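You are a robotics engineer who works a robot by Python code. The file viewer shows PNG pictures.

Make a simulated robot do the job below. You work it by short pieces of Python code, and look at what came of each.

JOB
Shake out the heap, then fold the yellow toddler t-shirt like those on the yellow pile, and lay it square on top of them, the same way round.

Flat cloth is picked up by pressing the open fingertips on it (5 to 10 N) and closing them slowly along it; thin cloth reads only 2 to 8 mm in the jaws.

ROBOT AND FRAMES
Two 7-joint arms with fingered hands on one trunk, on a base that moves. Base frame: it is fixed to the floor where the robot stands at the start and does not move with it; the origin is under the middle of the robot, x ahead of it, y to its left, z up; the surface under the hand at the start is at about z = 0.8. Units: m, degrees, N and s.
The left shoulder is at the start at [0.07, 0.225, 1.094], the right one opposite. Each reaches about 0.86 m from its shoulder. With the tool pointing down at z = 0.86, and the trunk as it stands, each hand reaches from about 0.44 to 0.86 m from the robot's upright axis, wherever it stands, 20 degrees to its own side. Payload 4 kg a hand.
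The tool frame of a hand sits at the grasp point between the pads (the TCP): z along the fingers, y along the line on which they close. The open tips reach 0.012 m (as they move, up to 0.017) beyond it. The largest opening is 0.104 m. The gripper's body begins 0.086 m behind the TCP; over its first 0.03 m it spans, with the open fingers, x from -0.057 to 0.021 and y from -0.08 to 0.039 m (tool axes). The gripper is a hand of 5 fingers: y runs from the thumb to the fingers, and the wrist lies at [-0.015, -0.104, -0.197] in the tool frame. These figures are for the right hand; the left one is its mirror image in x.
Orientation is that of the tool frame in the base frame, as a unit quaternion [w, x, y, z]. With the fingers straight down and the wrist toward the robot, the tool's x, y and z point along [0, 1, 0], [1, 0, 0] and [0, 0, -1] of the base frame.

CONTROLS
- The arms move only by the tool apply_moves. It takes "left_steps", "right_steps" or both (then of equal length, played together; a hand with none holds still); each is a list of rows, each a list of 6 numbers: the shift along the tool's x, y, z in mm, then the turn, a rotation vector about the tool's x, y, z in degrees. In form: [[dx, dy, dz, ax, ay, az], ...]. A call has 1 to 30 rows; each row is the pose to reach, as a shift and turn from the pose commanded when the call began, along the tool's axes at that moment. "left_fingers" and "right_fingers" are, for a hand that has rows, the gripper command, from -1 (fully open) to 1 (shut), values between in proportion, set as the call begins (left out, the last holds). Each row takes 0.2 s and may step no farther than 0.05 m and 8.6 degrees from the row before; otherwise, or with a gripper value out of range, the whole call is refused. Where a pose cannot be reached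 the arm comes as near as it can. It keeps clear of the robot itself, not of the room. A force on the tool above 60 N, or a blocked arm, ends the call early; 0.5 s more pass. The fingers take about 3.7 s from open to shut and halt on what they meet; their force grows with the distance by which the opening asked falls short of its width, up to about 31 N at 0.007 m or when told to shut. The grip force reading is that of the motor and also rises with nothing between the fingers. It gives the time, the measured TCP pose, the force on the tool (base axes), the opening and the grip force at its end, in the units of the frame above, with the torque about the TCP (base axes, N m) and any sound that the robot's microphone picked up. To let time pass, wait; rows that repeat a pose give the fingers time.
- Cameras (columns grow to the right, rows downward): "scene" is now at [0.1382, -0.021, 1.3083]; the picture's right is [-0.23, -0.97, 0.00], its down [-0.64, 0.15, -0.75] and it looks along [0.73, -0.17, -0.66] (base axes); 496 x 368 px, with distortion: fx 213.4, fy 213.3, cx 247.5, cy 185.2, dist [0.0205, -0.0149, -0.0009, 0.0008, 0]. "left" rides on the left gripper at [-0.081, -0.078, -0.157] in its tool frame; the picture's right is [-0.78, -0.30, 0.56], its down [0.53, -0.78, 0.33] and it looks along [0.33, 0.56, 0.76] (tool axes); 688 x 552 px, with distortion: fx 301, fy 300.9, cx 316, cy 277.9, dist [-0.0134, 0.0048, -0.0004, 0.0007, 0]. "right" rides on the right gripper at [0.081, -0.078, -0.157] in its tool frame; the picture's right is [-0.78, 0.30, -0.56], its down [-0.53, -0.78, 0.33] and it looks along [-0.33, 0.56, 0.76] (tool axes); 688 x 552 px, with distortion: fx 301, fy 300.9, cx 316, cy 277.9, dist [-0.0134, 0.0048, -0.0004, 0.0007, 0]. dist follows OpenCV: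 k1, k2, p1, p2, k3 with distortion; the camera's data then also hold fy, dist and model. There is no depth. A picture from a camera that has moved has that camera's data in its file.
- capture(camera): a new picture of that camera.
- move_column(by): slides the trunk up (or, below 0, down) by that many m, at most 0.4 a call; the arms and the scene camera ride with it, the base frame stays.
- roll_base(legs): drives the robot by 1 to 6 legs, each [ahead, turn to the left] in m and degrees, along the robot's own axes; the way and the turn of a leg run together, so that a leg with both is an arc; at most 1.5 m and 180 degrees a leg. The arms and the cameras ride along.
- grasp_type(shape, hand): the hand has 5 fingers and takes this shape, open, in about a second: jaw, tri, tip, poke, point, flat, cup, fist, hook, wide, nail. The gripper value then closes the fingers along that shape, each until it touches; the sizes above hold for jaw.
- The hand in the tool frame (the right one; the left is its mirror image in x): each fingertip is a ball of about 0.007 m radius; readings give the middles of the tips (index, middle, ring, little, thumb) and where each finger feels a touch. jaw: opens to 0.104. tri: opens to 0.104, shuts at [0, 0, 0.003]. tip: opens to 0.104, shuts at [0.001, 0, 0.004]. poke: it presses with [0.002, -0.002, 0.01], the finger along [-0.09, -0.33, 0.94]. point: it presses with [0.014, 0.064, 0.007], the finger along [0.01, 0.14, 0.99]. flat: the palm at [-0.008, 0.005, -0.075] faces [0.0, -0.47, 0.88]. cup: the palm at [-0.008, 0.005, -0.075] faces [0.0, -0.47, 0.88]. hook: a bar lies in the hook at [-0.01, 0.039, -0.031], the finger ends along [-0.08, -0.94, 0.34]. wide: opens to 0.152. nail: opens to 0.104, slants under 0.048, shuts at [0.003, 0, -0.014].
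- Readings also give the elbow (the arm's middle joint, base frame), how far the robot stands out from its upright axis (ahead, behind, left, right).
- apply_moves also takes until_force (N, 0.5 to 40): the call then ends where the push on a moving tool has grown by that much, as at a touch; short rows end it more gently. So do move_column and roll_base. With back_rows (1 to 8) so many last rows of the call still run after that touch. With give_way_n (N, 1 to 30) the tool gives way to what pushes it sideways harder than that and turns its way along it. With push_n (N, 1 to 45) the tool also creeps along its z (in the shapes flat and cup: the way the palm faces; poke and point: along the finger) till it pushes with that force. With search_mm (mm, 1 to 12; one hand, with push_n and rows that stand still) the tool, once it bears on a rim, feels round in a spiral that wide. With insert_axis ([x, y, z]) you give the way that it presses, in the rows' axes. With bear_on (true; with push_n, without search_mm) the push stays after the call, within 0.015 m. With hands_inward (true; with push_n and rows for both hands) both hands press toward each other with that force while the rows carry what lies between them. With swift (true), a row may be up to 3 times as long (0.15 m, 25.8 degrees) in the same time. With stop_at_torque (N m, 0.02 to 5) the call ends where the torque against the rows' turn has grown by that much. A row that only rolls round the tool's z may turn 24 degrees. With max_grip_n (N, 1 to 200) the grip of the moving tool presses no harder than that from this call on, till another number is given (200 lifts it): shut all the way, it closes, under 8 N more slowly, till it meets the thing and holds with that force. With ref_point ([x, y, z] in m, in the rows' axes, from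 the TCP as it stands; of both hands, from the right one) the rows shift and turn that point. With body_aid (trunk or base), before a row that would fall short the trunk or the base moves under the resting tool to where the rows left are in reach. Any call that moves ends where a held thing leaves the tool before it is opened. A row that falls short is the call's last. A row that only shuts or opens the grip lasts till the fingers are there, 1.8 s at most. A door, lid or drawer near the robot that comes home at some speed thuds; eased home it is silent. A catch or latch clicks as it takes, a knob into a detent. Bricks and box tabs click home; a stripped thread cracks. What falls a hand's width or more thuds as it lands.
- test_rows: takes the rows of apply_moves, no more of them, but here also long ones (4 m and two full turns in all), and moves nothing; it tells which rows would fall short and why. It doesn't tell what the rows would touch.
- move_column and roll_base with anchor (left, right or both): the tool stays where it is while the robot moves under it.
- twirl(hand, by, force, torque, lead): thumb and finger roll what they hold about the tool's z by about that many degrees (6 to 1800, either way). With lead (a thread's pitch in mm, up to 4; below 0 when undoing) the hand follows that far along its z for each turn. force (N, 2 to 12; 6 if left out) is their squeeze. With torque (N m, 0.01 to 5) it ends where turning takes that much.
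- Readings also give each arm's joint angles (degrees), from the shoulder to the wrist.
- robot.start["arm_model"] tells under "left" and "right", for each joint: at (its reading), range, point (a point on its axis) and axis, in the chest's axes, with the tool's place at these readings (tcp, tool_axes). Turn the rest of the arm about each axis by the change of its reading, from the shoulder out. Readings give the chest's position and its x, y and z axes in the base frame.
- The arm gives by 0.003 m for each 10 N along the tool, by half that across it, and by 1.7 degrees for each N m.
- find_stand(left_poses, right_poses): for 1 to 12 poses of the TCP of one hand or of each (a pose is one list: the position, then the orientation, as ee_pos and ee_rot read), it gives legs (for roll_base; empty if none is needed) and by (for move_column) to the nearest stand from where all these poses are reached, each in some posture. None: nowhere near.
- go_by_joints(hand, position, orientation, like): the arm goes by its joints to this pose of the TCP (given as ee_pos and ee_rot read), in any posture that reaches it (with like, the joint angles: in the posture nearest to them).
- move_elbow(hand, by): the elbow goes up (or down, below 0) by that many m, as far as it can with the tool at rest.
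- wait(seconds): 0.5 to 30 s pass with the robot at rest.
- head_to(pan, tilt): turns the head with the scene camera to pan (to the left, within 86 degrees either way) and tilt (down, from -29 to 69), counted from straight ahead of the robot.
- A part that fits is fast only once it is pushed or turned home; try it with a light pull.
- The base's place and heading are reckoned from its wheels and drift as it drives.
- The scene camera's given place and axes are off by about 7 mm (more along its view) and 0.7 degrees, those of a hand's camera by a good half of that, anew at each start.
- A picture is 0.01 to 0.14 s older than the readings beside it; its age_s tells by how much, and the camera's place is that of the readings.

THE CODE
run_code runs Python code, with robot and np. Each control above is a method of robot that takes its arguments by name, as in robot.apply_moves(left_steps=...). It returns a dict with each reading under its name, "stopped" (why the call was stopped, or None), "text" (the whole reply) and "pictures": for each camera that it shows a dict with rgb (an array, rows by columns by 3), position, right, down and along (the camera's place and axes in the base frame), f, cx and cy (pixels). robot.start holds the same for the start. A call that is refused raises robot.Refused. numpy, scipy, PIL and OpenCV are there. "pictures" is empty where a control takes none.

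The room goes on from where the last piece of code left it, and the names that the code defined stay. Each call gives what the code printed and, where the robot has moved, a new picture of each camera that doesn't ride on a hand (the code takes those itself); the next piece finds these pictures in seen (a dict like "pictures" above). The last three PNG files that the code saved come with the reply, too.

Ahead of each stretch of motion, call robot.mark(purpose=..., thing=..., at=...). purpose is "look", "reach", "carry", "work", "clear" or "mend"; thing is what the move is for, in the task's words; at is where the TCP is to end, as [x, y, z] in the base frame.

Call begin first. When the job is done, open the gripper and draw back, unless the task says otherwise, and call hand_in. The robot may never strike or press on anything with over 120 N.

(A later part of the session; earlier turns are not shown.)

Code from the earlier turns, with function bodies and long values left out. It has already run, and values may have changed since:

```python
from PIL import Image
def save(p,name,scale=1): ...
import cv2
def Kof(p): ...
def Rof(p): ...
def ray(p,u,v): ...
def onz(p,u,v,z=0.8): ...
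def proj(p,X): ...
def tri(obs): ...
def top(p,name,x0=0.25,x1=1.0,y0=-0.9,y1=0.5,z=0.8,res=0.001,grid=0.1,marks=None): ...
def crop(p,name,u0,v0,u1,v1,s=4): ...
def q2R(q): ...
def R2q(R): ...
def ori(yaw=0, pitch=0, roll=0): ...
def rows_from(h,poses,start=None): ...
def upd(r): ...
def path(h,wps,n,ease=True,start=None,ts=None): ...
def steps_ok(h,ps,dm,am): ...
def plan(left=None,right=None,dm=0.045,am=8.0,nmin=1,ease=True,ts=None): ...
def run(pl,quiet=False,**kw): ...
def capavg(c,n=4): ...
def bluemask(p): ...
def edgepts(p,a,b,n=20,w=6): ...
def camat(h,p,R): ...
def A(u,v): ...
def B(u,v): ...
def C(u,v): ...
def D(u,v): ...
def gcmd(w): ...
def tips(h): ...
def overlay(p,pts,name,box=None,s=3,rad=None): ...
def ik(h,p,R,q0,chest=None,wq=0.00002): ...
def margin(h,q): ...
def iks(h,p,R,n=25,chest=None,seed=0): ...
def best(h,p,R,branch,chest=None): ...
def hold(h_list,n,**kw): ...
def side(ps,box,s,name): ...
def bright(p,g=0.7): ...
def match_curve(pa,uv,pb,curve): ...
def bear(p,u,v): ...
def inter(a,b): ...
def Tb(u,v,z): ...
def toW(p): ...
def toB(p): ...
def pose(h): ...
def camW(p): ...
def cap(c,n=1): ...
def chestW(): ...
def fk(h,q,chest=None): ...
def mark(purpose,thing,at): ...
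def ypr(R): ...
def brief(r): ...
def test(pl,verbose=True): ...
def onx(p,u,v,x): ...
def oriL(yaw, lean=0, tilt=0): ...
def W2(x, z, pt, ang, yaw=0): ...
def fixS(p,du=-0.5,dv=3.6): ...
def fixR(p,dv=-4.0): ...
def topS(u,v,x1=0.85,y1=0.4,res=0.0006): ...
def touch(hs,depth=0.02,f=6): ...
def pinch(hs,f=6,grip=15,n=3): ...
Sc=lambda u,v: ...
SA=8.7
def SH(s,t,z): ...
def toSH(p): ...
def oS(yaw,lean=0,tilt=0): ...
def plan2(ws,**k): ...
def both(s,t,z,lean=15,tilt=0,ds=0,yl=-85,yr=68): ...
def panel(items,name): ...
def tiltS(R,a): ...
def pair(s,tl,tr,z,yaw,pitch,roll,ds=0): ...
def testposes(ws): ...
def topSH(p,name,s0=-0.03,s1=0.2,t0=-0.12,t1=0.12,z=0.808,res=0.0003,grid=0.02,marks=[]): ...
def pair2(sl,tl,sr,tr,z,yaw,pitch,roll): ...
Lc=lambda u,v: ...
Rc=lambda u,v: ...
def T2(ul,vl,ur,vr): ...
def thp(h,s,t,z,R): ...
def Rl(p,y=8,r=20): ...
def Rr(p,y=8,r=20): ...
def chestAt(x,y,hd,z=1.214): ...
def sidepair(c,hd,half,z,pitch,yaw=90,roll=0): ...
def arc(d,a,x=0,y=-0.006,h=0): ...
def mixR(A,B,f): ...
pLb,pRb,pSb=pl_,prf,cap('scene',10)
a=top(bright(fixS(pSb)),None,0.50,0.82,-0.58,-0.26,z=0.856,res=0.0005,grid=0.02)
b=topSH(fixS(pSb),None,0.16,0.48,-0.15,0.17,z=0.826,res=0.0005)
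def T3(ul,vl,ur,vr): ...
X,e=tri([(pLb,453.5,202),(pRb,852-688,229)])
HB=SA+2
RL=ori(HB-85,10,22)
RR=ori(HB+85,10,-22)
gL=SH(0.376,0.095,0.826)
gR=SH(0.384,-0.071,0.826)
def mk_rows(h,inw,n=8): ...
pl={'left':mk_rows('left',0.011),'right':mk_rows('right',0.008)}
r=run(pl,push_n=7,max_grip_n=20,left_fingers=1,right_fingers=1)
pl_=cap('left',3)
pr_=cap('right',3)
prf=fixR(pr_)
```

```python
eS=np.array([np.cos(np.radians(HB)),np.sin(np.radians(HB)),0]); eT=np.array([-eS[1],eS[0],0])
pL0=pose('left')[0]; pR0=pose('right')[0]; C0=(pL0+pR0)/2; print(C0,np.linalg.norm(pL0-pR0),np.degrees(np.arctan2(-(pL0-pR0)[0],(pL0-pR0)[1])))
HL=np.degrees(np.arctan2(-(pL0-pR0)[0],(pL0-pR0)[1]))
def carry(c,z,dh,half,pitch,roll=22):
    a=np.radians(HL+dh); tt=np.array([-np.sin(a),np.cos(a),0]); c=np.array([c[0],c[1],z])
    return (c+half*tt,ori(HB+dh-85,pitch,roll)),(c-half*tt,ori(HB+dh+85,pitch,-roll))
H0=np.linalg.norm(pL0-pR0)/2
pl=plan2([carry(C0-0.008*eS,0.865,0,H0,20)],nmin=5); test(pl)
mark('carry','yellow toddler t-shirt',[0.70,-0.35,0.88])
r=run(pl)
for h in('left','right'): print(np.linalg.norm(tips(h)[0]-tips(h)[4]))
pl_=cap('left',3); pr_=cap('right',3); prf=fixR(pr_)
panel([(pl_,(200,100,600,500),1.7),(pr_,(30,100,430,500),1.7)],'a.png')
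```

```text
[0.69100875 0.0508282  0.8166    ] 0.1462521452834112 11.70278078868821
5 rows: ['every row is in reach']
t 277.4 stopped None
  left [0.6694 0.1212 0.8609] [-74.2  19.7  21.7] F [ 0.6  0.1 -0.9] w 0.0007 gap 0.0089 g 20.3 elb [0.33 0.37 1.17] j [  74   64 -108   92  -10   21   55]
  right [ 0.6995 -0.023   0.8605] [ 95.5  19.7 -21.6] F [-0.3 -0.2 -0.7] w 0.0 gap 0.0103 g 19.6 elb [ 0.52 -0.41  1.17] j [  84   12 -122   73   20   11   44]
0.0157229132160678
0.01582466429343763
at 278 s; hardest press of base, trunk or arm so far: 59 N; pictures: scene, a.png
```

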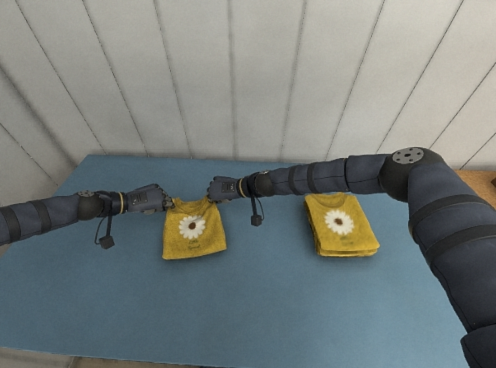

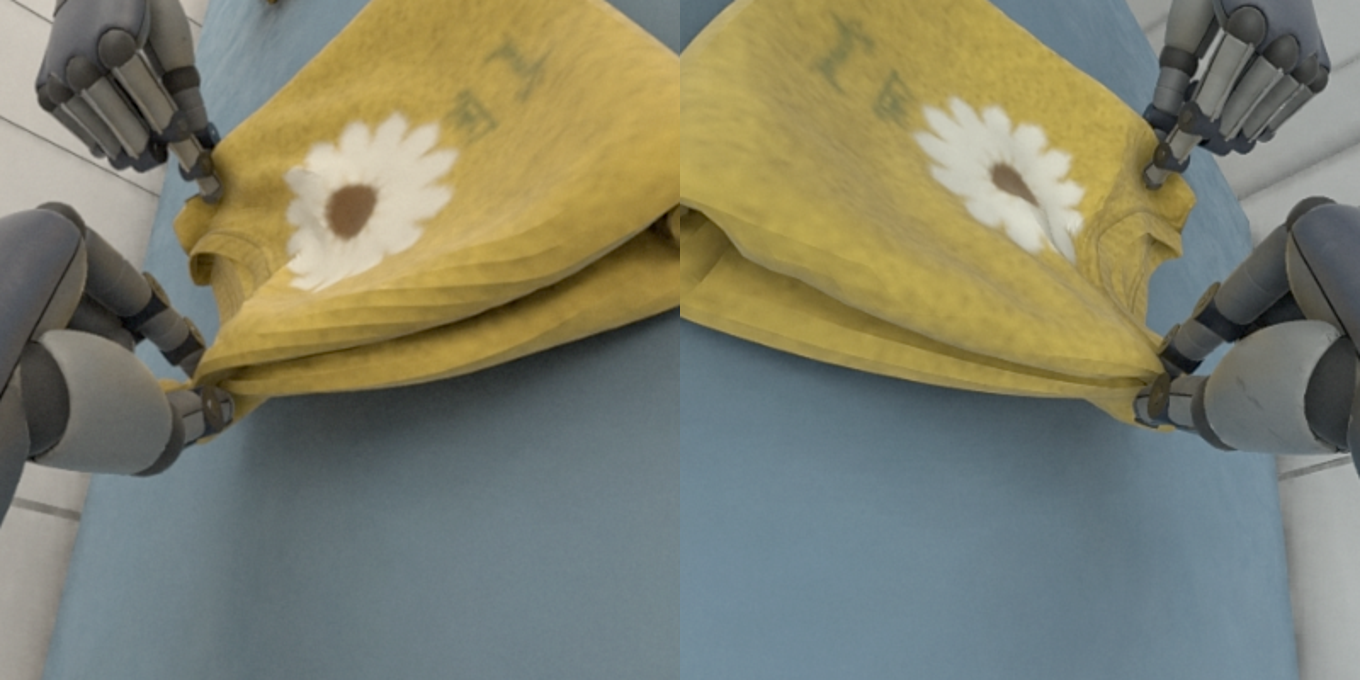

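```python
H1=H0+0.006
ws=[carry(C0-0.045*eS,0.945,0,H0+0.004,26,28),carry(C0-0.095*eS-0.03*eT,1.03,-1,H1,28,33),carry((0.575,-0.16),1.062,-4,H1,28,35),carry((0.562,-0.432),1.062,-7.2,H1,28,35)]
pl=plan2(ws,dm=0.035,nmin=22); ok=test(pl)
testposes(ws+[carry((0.64,-0.427),0.97,-7.2,H1,28,30),carry((0.71,-0.423),0.875,-7.2,H1,28,24)])
if ok:
    r=run(pl)
    for h in('left','right'): print(np.linalg.norm(tips(h)[0]-tips(h)[4]))
    ps=cap('scene',4); pl_=cap('left',3); pr_=cap('right',3); prf=fixR(pr_)
    panel([(pl_,(0,0,688,552),1),(pr_,(0,0,688,552),1)],'a.png')
    panel([(ps,(240,110,460,290),4)],'b.png')
```

```text
26 rows: ['every row is in reach']
['every row is in reach']
t 284.8 stopped None
  left [ 0.557  -0.3529  1.0626] [-81.3  28.4  34.7] F [ 0.9  1.4 -0.4] w 0.0007 gap 0.0089 g 20.0 elb [0.51 0.08 1.28] j [ 101    2 -109  116    8  -54   73]
  right [ 0.5681 -0.5109  1.0624] [ 88.8  28.1 -35.1] F [0.9 1.6 0. ] w 0.0 gap 0.0099 g 19.5 elb [ 0.15 -0.7   1.18] j [ 116  104 -120  107  -26   55   67]
0.01572291321606779
0.014949581933953944
at 285 s; hardest press of base, trunk or arm so far: 59 N; pictures: scene, a.png, b.png
```

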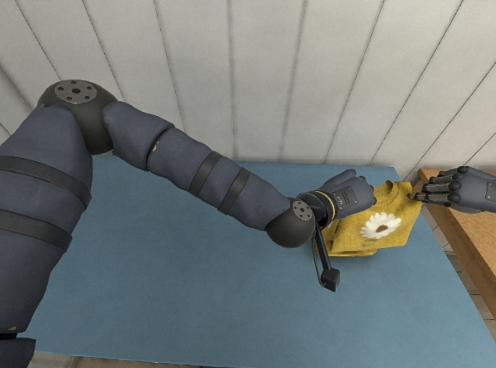

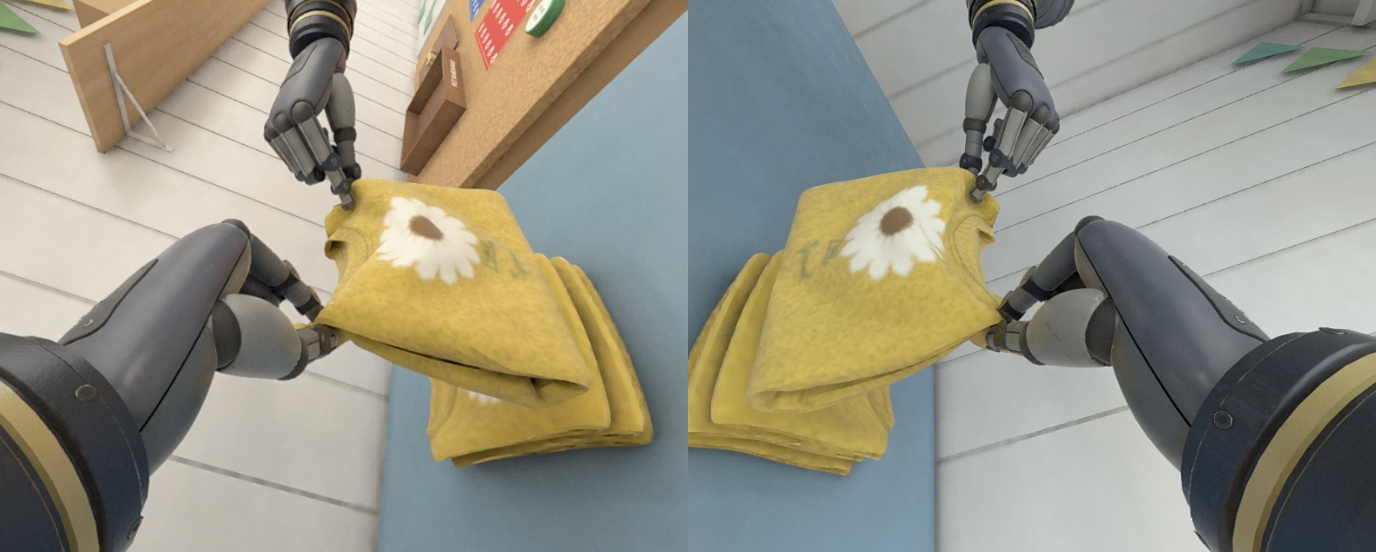

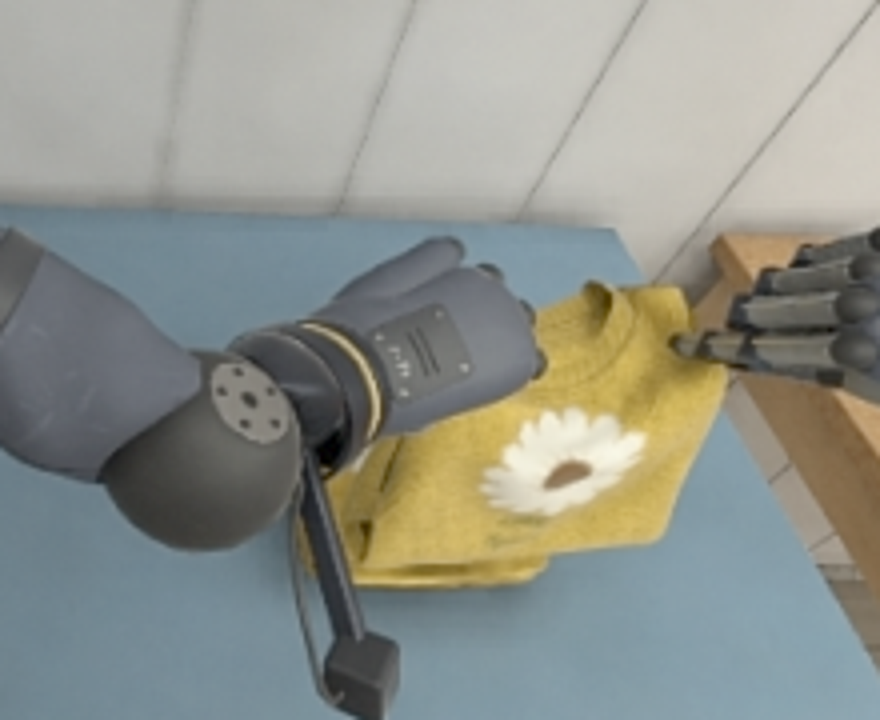

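```python
pLc,pRc,pSc=pl_,prf,ps
def T4(ul,vl,ur,vr):
    X,e=tri([(pLc,ul,vl),(pRc,ur-688,vr)]); return np.round(X,3),np.round(e,4)
print('botL',T4(588,385,803,190)); print('botR',T4(503,196,750,402)); print('daisy',T4(425,226,896,220))
print('pile nearL',T4(609,428,768,254)); print('pile nearR',T4(540,255,712,420))
a=top(bright(pLc),None,0.48,0.80,-0.58,-0.26,z=0.856,res=0.0005,grid=0.02)
b=top(bright(pRc),None,0.48,0.80,-0.58,-0.26,z=0.856,res=0.0005,grid=0.02)
Image.fromarray(np.hstack([a,b])).save('c.png')
panel([(pLc,(290,160,670,480),1.9),(pRc,(0,150,330,480),1.9)],'a.png')
```

```text
botL (array([ 0.502, -0.349,  0.922]), array([0.0001, 0.0001]))
botR (array([ 0.525, -0.534,  0.926]), array([0.0021, 0.0021]))
daisy (array([ 0.514, -0.437,  1.015]), array([0.0008, 0.0008]))
pile nearL (array([ 0.546, -0.353,  0.844]), array([0.003, 0.003]))
pile nearR (array([ 0.556, -0.517,  0.854]), array([0.0007, 0.0007]))
at 285 s; hardest press of base, trunk or arm so far: 59 N; pictures: c.png, a.png
```

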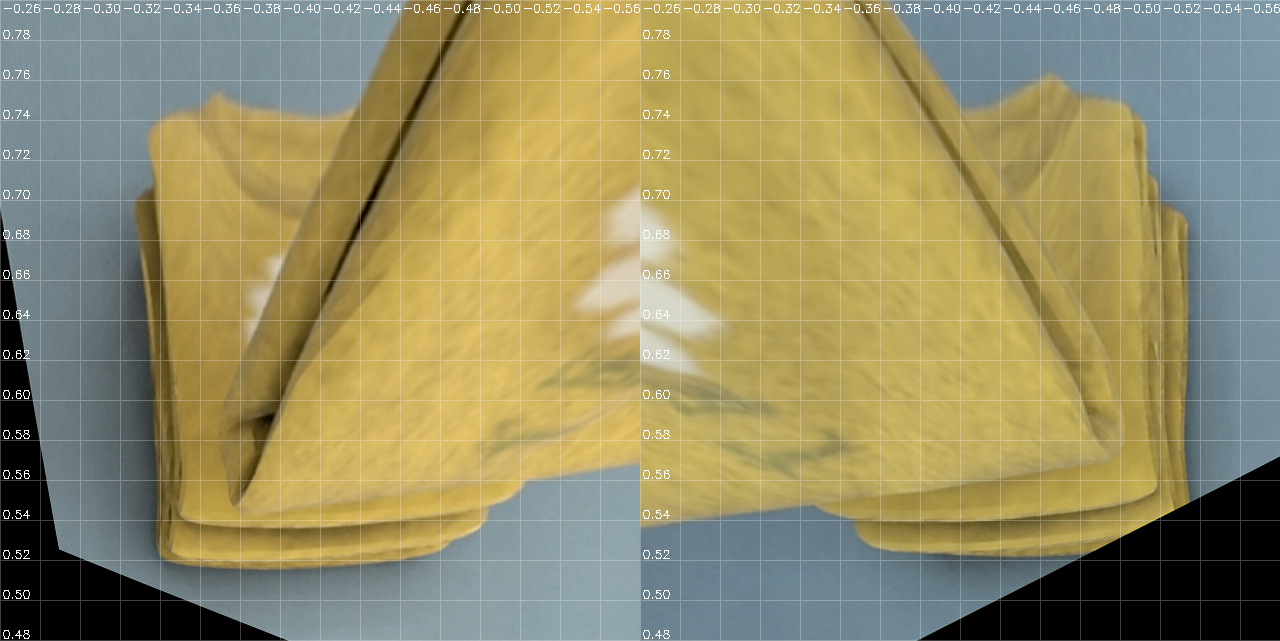

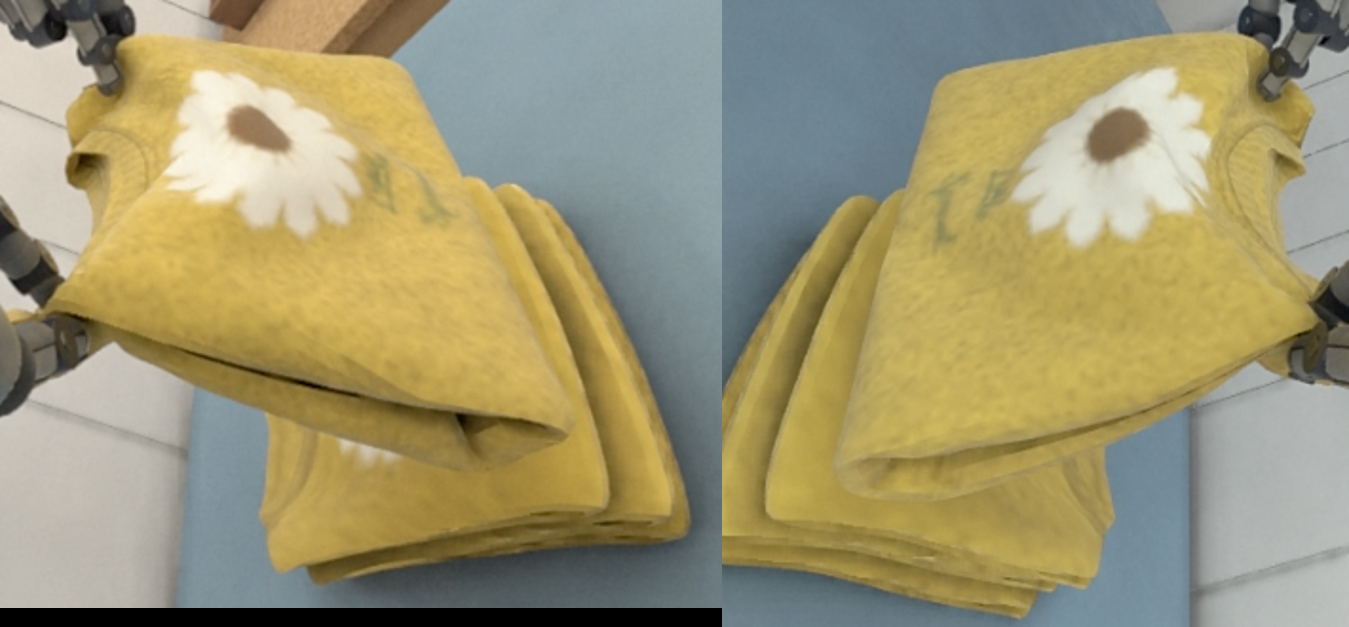

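```python
ws=[carry((0.585,-0.426),1.012,-8.3,H1,28,30),carry((0.636,-0.425),0.978,-8.3,H1,28,27),carry((0.668,-0.424),0.944,-8.3,H1,28,25)]
pl=plan2(ws,dm=0.022,nmin=10); ok=test(pl)
mark('carry','yellow toddler t-shirt',carry((0.71,-0.4225),0.875,-8.3,H1,28,22)[0][0])
if ok:
    r=run(pl)
    ps=cap('scene',4); pl_=cap('left',3); pr_=cap('right',3); prf=fixR(pr_)
    panel([(pl_,(0,0,688,552),1),(pr_,(0,0,688,552),1)],'a.png')
    panel([(ps,(270,150,430,290),5)],'b.png')
```

```text
10 rows: ['every row is in reach']
t 287.7 stopped None
  left [ 0.6632 -0.3445  0.9442] [-82.5  27.6  25.3] F [ 1.1 -0.1  0.3] w 0.0007 gap 0.0089 g 19.8 elb [0.51 0.1  1.18] j [  85    6 -112   88   -6  -20   75]
  right [ 0.6729 -0.5036  0.9435] [ 87.2  27.7 -25.3] F [ 0.5  0.2 -0.8] w 0.0 gap 0.0099 g 19.6 elb [ 0.33 -0.68  1.21] j [  93   72 -125   77    3   56   42]
at 288 s; hardest press of base, trunk or arm so far: 59 N; pictures: scene, a.png, b.png
```

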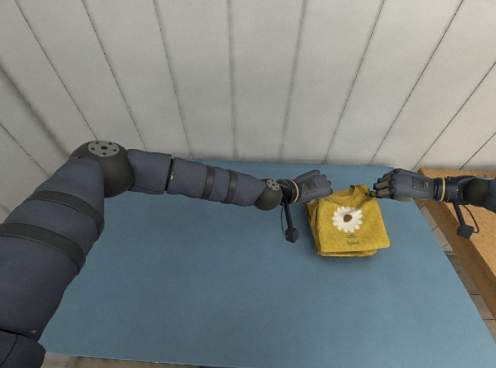

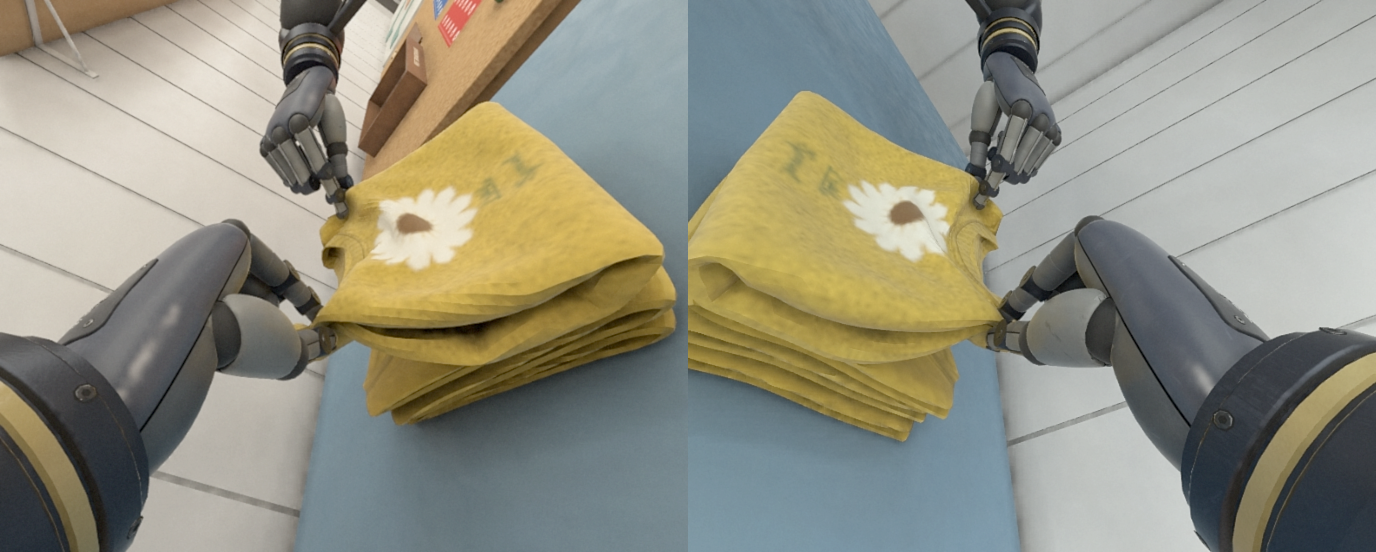

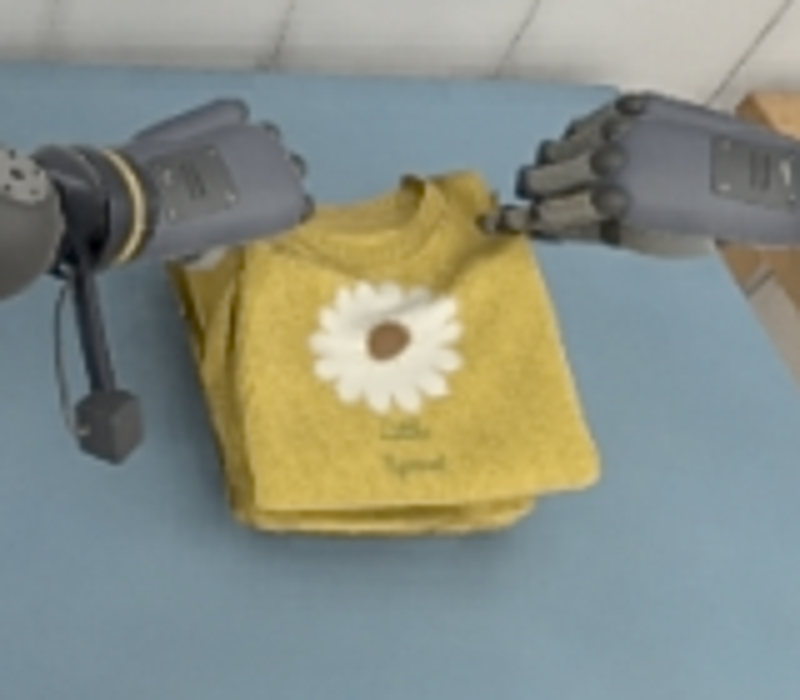

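```python
pLc,pRc,pSc=pl_,prf,ps
print('botL',T4(664,256,805,91)); print('botR',T4(489,102,693,262)); print('daisy',T4(413,224,905,212))
a=top(bright(pLc),None,0.48,0.80,-0.58,-0.26,z=0.856,res=0.0005,grid=0.02)
b=top(bright(pRc),None,0.48,0.80,-0.58,-0.26,z=0.856,res=0.0005,grid=0.02)
Image.fromarray(np.hstack([a,b])).save('c.png')
panel([(pLc,(290,160,688,480),1.9),(pRc,(0,150,330,480),1.9)],'a.png')
```

```text
botL (array([ 0.526, -0.339,  0.878]), array([0.0009, 0.0009]))
botR (array([ 0.545, -0.528,  0.888]), array([0.0008, 0.0008]))
daisy (array([ 0.611, -0.425,  0.911]), array([0.0004, 0.0004]))
at 288 s; hardest press of base, trunk or arm so far: 59 N; pictures: c.png, a.png
```

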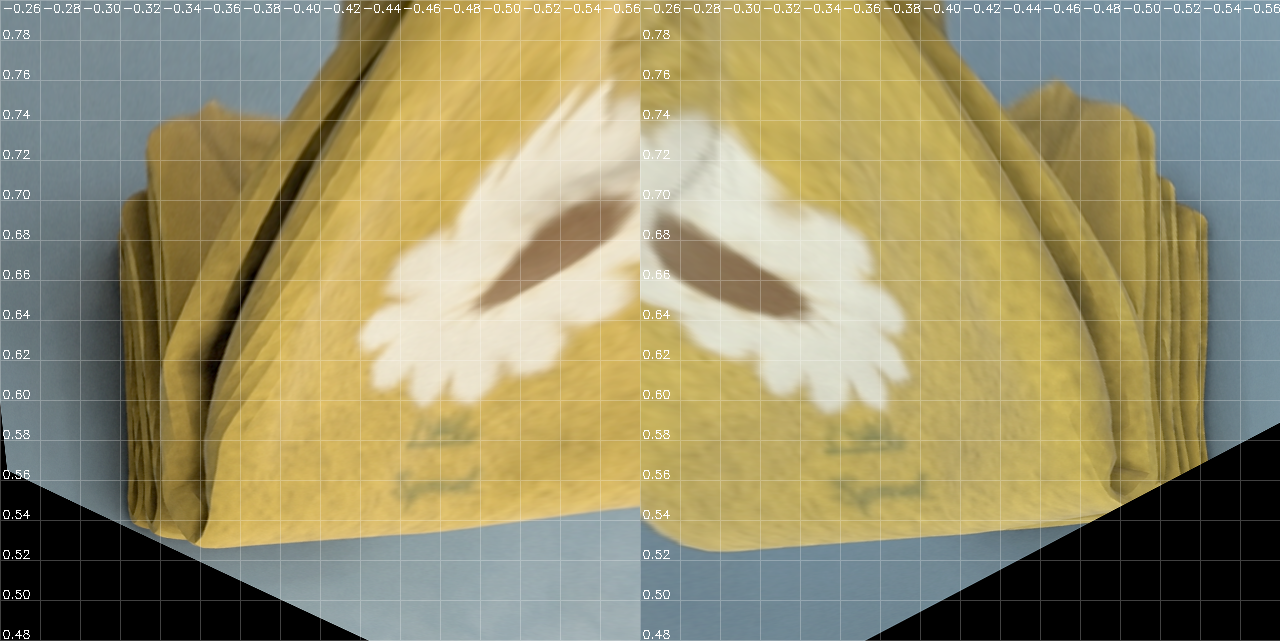

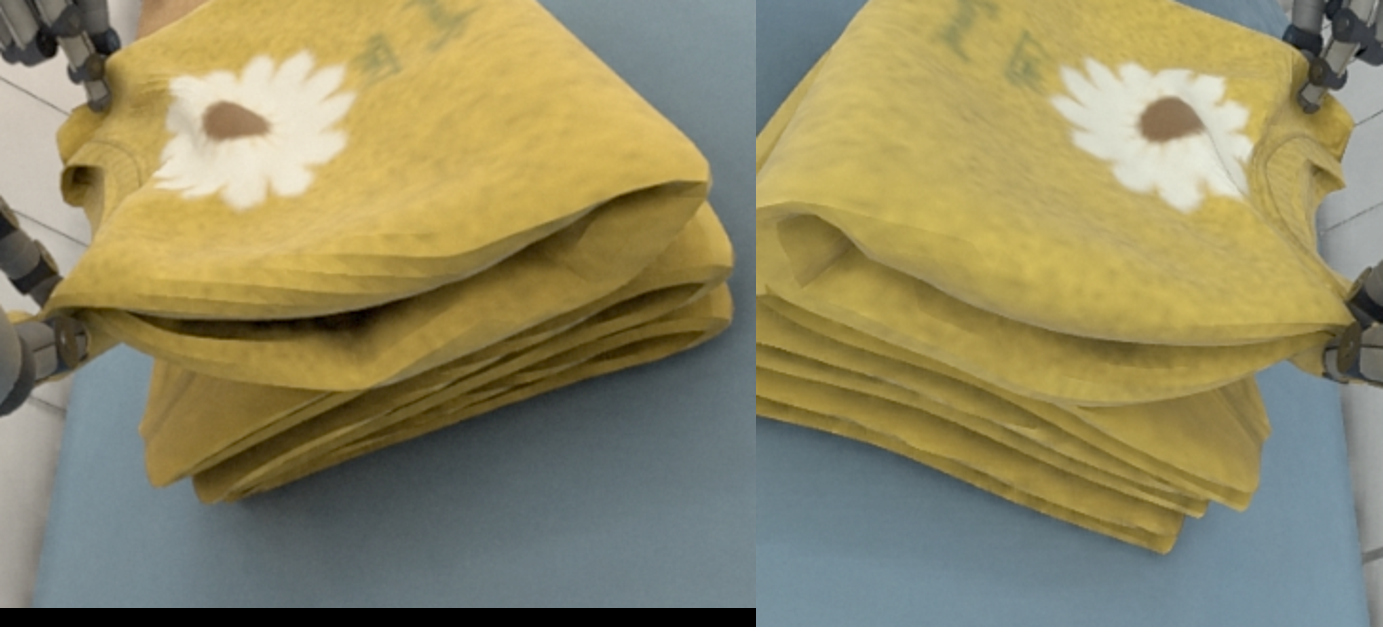

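```python
ws=[carry((0.697,-0.4228),0.912,-8.0,H1,27,24),carry((0.715,-0.4218),0.888,-7.8,H1+0.001,26,24),carry((0.712,-0.422),0.874,-7.8,H1+0.001,26,23)]
pl=plan2(ws,dm=0.016,nmin=9); ok=test(pl)
if ok:
    r=run(pl)
    ps=cap('scene',4); pl_=cap('left',3); pr_=cap('right',3); prf=fixR(pr_)
    panel([(pl_,(150,0,688,480),1.3),(pr_,(0,0,538,480),1.3)],'a.png')
    panel([(ps,(270,150,430,290),5)],'b.png')
    for h in('left','right'): print(tips(h)[[0,4]].round(3))
```

```text
9 rows: ['every row is in reach']
t 290.2 stopped None
  left [ 0.7071 -0.3411  0.8768] [-82.6  26.4  23.4] F [2.6 2.  3.4] w 0.0007 gap 0.0089 g 20.2 elb [0.5  0.08 1.12] j [  74    2 -109   69  -11   -6   72]
  right [ 0.7179 -0.5012  0.8789] [ 87.9  26.6 -23.4] F [ 0.8 -1.   8.2] w 0.0 gap 0.0093 g 20.1 elb [ 0.39 -0.63  1.17] j [  79   57 -121   55   10   64   38]
  * right_touch: [-, -, -, -, [0.0008, -0.0109, 0.0127]]
[[ 0.71  -0.353  0.879]
 [ 0.708 -0.338  0.872]]
[[ 0.72  -0.491  0.879]
 [ 0.721 -0.505  0.874]]
at 291 s; hardest press of base, trunk or arm so far: 59 N; pictures: scene, a.png, b.png
```

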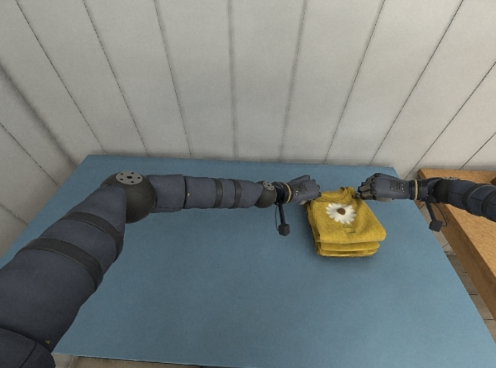

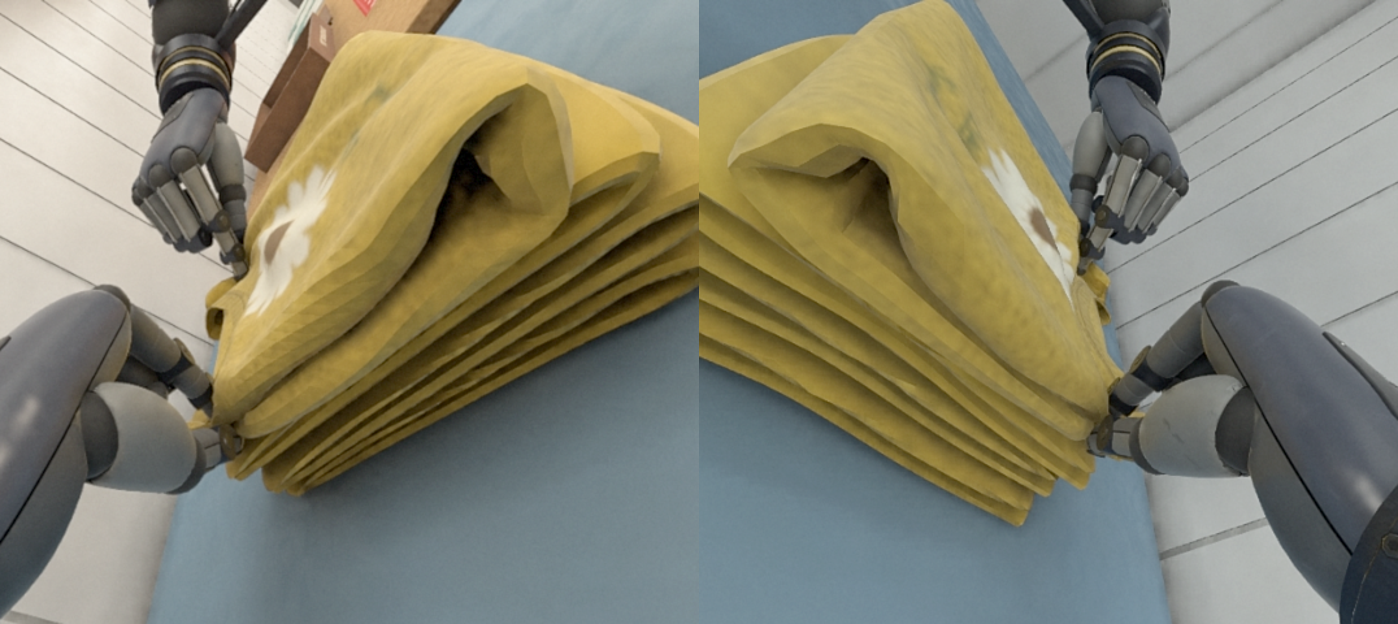

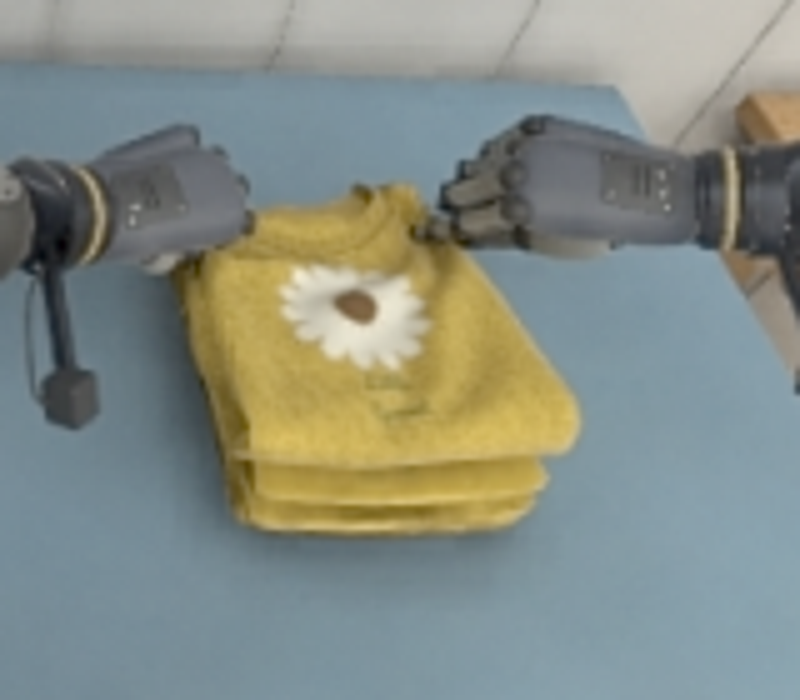

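```python
pLc,pRc,pSc=pl_,prf,cap('scene',8)
def T5(ul,vl,ur,vr):
    X,e=tri([(pLc,150+ul/1.3,vl/1.3),(pRc,(ur-699)/1.3,vr/1.3)]); return np.round(X,3),np.round(e,4)
print('daisy',T5(275,240,1042,228))
def ony(p,u,v,y):
    d=ray(p,u,v); o=np.array(p['position'],float); return (o+d*(y-o[1])/d[1]).round(3)
for nm,(u,v) in dict(top=(530,62),tip=(575,175),low=(560,225),pile_tip=(660,155)).items(): print('L',nm,ony(pLc,150+u/1.3,v/1.3,-0.345))
for nm,(u,v) in dict(top=(830,125),tip=(730,162),low=(800,255)).items(): print('R',nm,ony(pRc,(u-699)/1.3,v/1.3,-0.52))
a=top(bright(fixS(pSc)),None,0.50,0.82,-0.58,-0.26,z=0.885,res=0.0005,grid=0.02)
b=top(bright(fixS(pSb)),None,0.50,0.82,-0.58,-0.26,z=0.86,res=0.0005,grid=0.02)
Image.fromarray(np.hstack([a,b])).save('c.png')
# side views on the planes of the two side edges
def sideview(p,y,flip):
    xs=np.arange(0.50,0.80,0.0004); zs=np.arange(0.94,0.79,-0.0004); X,Z=np.meshgrid(xs,zs)
    Y=y+0.07*(X-0.55)
    uv=proj(p,np.stack([X.ravel(),Y.ravel(),Z.ravel()],1)).astype(np.float32)
    im=cv2.remap(np.ascontiguousarray(bright(p)['rgb']),uv[:,0].reshape(X.shape),uv[:,1].reshape(X.shape),cv2.INTER_CUBIC); ov=im.copy()
    for x in np.arange(0.5,0.8,0.02): c=int((x-0.5)/0.0004); cv2.line(ov,(c,0),(c,im.shape[0]),(255,255,255),1); cv2.putText(im,'%.2f'%x,(c+2,12),0,0.4,(255,0,0),1)
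    for z in np.arange(0.8,0.94,0.02): c=int((0.94-z)/0.0004); cv2.line(ov,(0,c),(im.shape[1],c),(255,255,255),1); cv2.putText(im,'%.2f'%z,(2,c-2),0,0.4,(255,0,0),1)
    return cv2.addWeighted(im,0.75,ov,0.25,0)
Image.fromarray(np.vstack([sideview(pLc,-0.345,0),sideview(pRc,-0.52,0)])).save('a.png')
```

```text
daisy (array([ 0.649, -0.423,  0.891]), array([0., 0.]))
L top [ 0.548 -0.345  0.894]
L tip [ 0.556 -0.345  0.865]
L low [ 0.565 -0.345  0.856]
L pile_tip [ 0.545 -0.345  0.856]
R top [ 0.573 -0.52   0.892]
R tip [ 0.567 -0.52   0.869]
R low [ 0.588 -0.52   0.861]
at 291 s; hardest press of base, trunk or arm so far: 59 N; pictures: c.png, a.png
```

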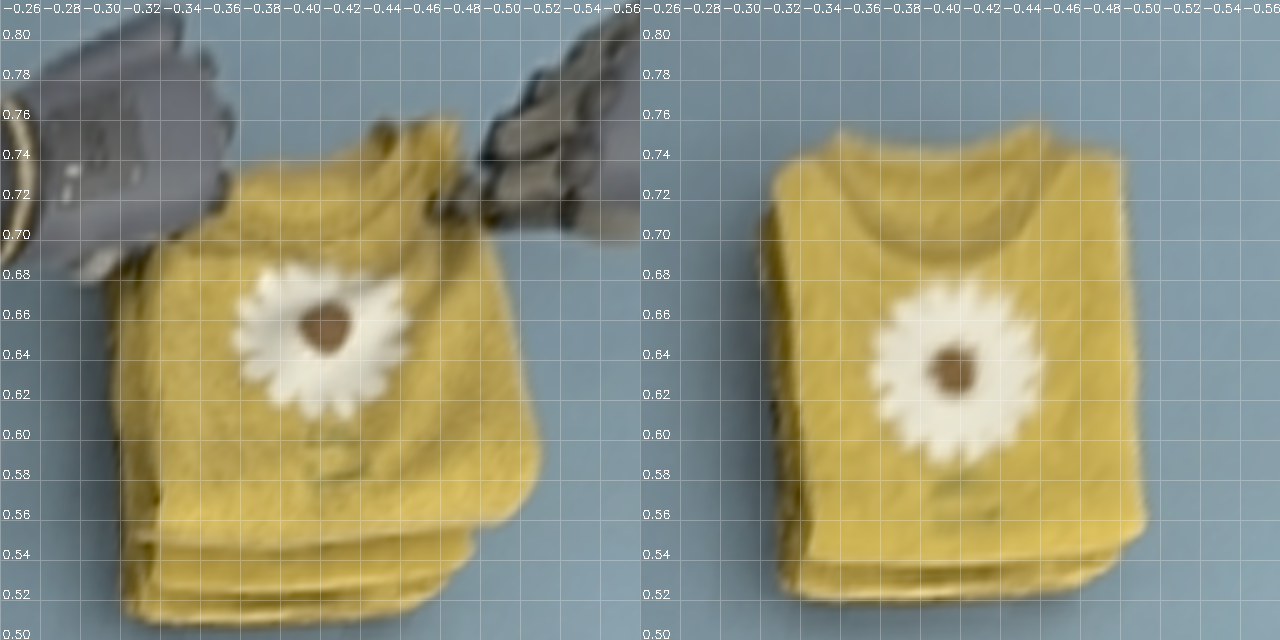

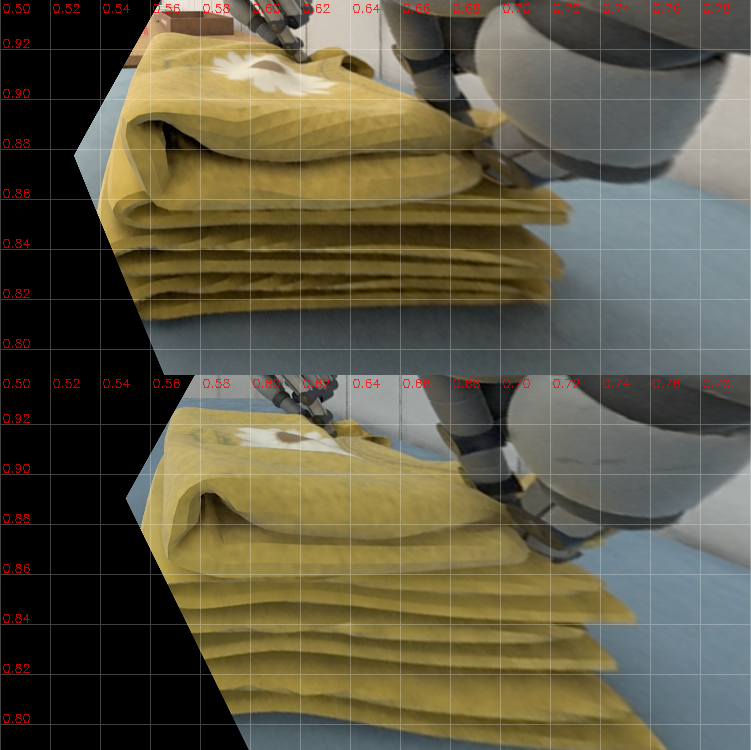

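```python
c=(0.712,-0.422)
ws=[carry(c,0.880,-7.8,H1+0.006,26,23),carry(c,0.881,-7.8,H1+0.015,25,23),carry(c,0.880,-7.8,H1+0.034,22,23),carry(c,0.886,-7.8,H1+0.05,20,23),carry((0.705,-0.422),0.925,-7.8,H1+0.06,15,23)]
mark('clear','yellow toddler t-shirt',ws[-1][0][0])
pl=plan2(ws,ts=[0.22,0.42,0.62,0.78,1],nmin=15,ease=False); ok=test(pl)
if ok:
    r=run(pl,left_fingers=gcmd(0.03),right_fingers=gcmd(0.03))
    ps=cap('scene',6); pl_=cap('left',3); pr_=cap('right',3); prf=fixR(pr_)
    panel([(pl_,(150,0,688,480),1.3),(pr_,(0,0,538,480),1.3)],'a.png')
    panel([(ps,(270,150,430,290),5)],'b.png')
```

```text
15 rows: ['every row is in reach']
t 295.1 stopped None
  left [ 0.6953 -0.2846  0.9232] [-81.7  14.5  22.5] F [ 0.9  0.8 -0.2] w 0.0322 gap 0.0326 g 0.0 elb [0.51 0.09 1.26] j [  99    3 -128   84    8  -10   78]
  right [ 0.714  -0.5611  0.9202] [ 87.8  14.5 -22.4] F [ 0.2 -1.2 -0.2] w 0.0325 gap 0.0331 g 0.1 elb [ 0.37 -0.65  1.22] j [  93   62 -127   58   -5   62   47]
at 295 s; hardest press of base, trunk or arm so far: 59 N; pictures: scene, a.png, b.png
```

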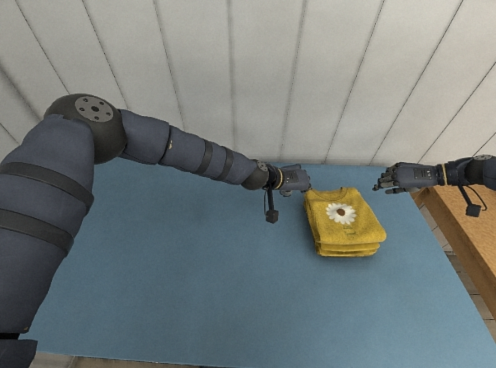

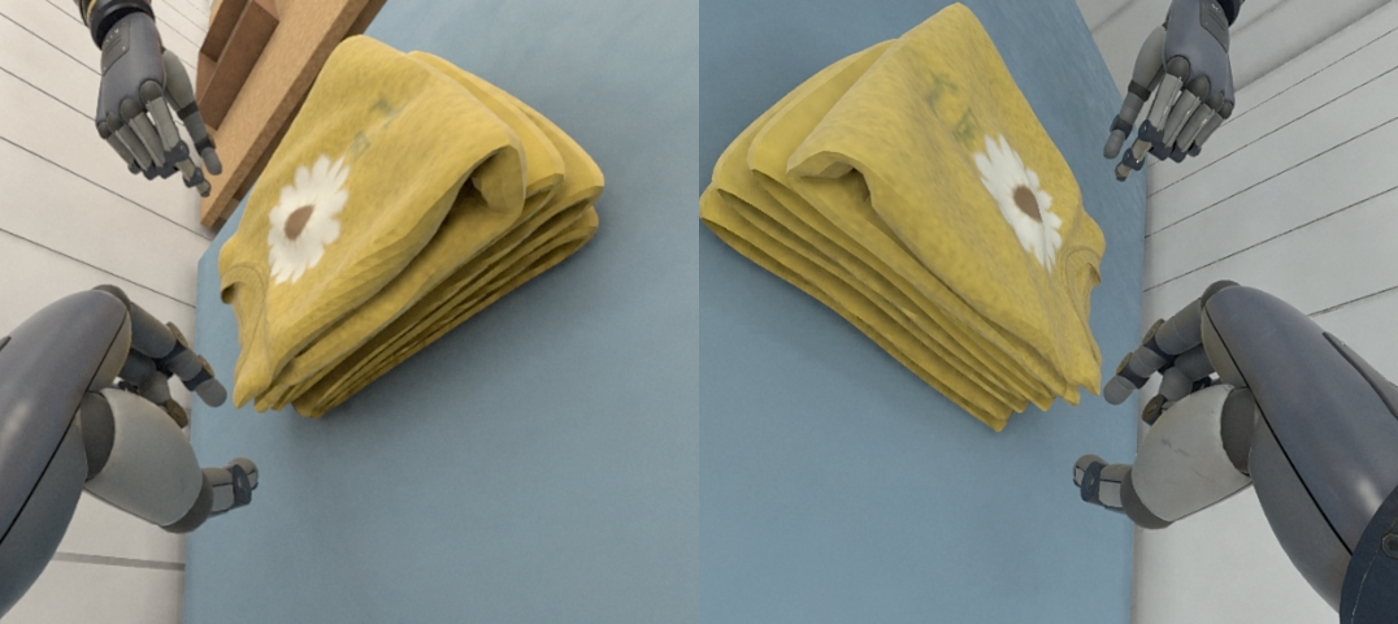

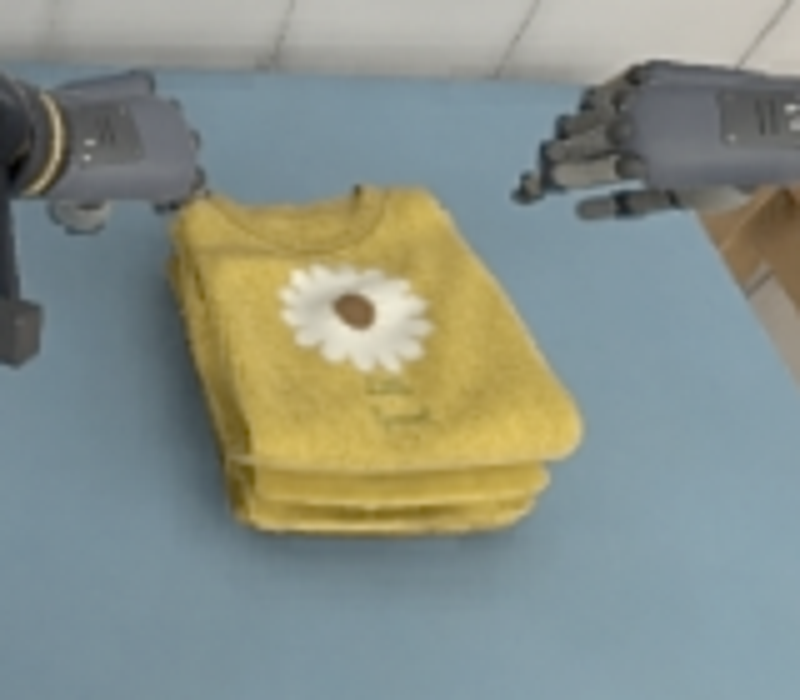

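```python
pLd,pRd,pSd=pl_,prf,ps
pLc,pRc=pl_,prf
print('daisy',T5(298,222,1028,203)); print('Lsh',T5(238,405,1100,232)); print('Rsh',T5(222,250,1097,397)); print('topL',T5(515,146,962,3)); print('topR',T5(355,37,830,152))
Image.fromarray(np.vstack([sideview(pLd,-0.345,0),sideview(pRd,-0.52,0)])).save('a.png')
a=top(bright(fixS(pSd)),None,0.50,0.82,-0.58,-0.26,z=0.882,res=0.0005,grid=0.02)
b=top(bright(fixS(pSb)),None,0.50,0.82,-0.58,-0.26,z=0.858,res=0.0005,grid=0.02)
Image.fromarray(np.hstack([a,b])).save('c.png')
print(robot.start.keys())
```

```text
daisy (array([ 0.648, -0.422,  0.889]), array([0., 0.]))
Lsh (array([ 0.732, -0.329,  0.885]), array([0.0007, 0.0007]))
Rsh (array([ 0.751, -0.509,  0.885]), array([0.002, 0.002]))
topL (array([ 0.549, -0.336,  0.893]), array([0.0003, 0.0003]))
topR (array([ 0.569, -0.525,  0.89 ]), array([0.0008, 0.0008]))
dict_keys(['stopped', 'text', 'clock', 'left_ee_pos', 'left_ee_rot', 'left_ft_force', 'left_moment', 'left_width', 'left_gripper_force', 'left_shape', 'left_fingertips', 'left_joint angles', 'left_elbow', 'right_ee_pos', 'right_ee_rot', 'right_ft_force', 'right_moment', 'right_width', 'right_gripper_force', 'right_shape', 'right_fingertips', 'right_joint angles', 'right_elbow', 'trunk travel left (down, up)', 'robot x, y, heading', 'stands out', 'chest position', 'chest axes', 'head pan, tilt', 'pictures', 'arm_model'])
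at 295 s; hardest press of base, trunk or arm so far: 59 N; pictures: a.png, c.png
```

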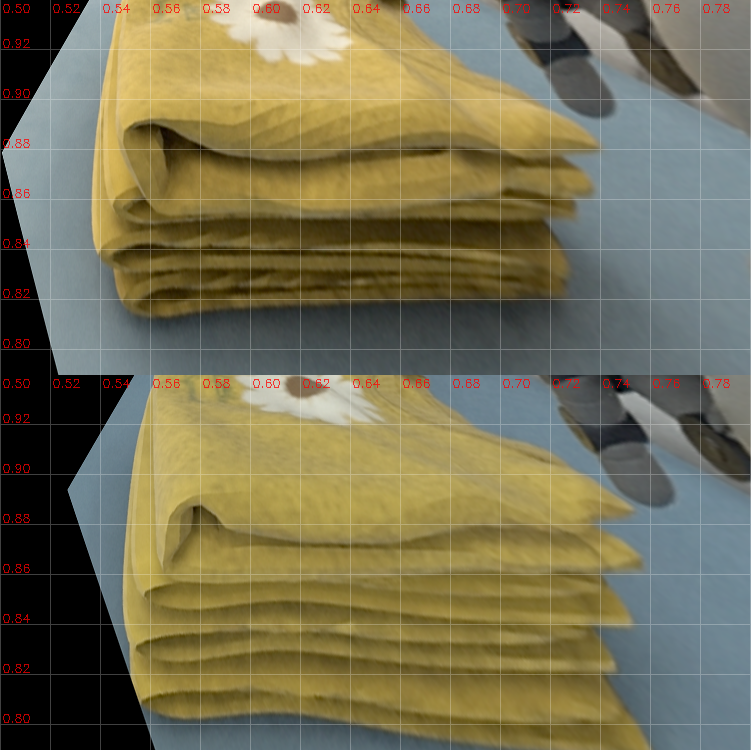

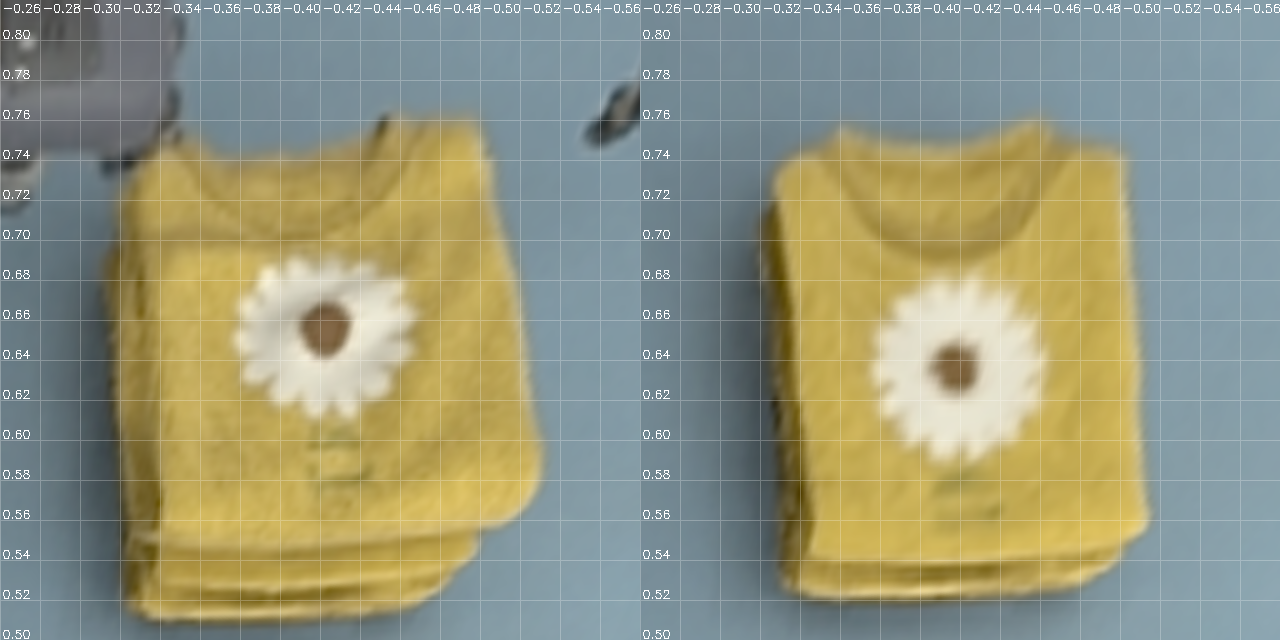

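```python
tL=(np.array([0.58,-0.17,1.0]),ori(-60,12,15)); tR=(np.array([0.60,-0.62,1.02]),ori(62,12,-15))
pl=plan(left=[tL],right=[tR],nmin=10); ok=test(pl)
mark('clear','yellow toddler t-shirt',tL[0])
if ok:
    r=run(pl,left_fingers=-1,right_fingers=-1)
    ps=cap('scene',8); pl_=cap('left',3); pr_=cap('right',3); prf=fixR(pr_)
    panel([(pl_,(0,0,688,552),1),(pr_,(0,0,688,552),1)],'a.png')
    panel([(pSb,(280,165,410,275),5),(ps,(280,165,410,275),5)],'b.png')
```

```text
10 rows: ['every row is in reach']
t 298.1 stopped None
  left [ 0.5801 -0.1692  0.9995] [-60.4  12.1  15. ] F [ 0.7  0.4 -0.2] w 0.0987 gap 0.0869 g 0.1 elb [0.47 0.19 1.35] j [ 116   21 -128  126   26  -38   82]
  right [ 0.5994 -0.6205  1.0204] [ 62.2  12.2 -15.2] F [ 0.3 -1.3 -0.6] w 0.0966 gap 0.0864 g 0.1 elb [ 0.19 -0.7   1.2 ] j [ 116   97 -118   93  -50   57   98]
at 300 s; hardest press of base, trunk or arm so far: 59 N; pictures: scene, a.png, b.png
```

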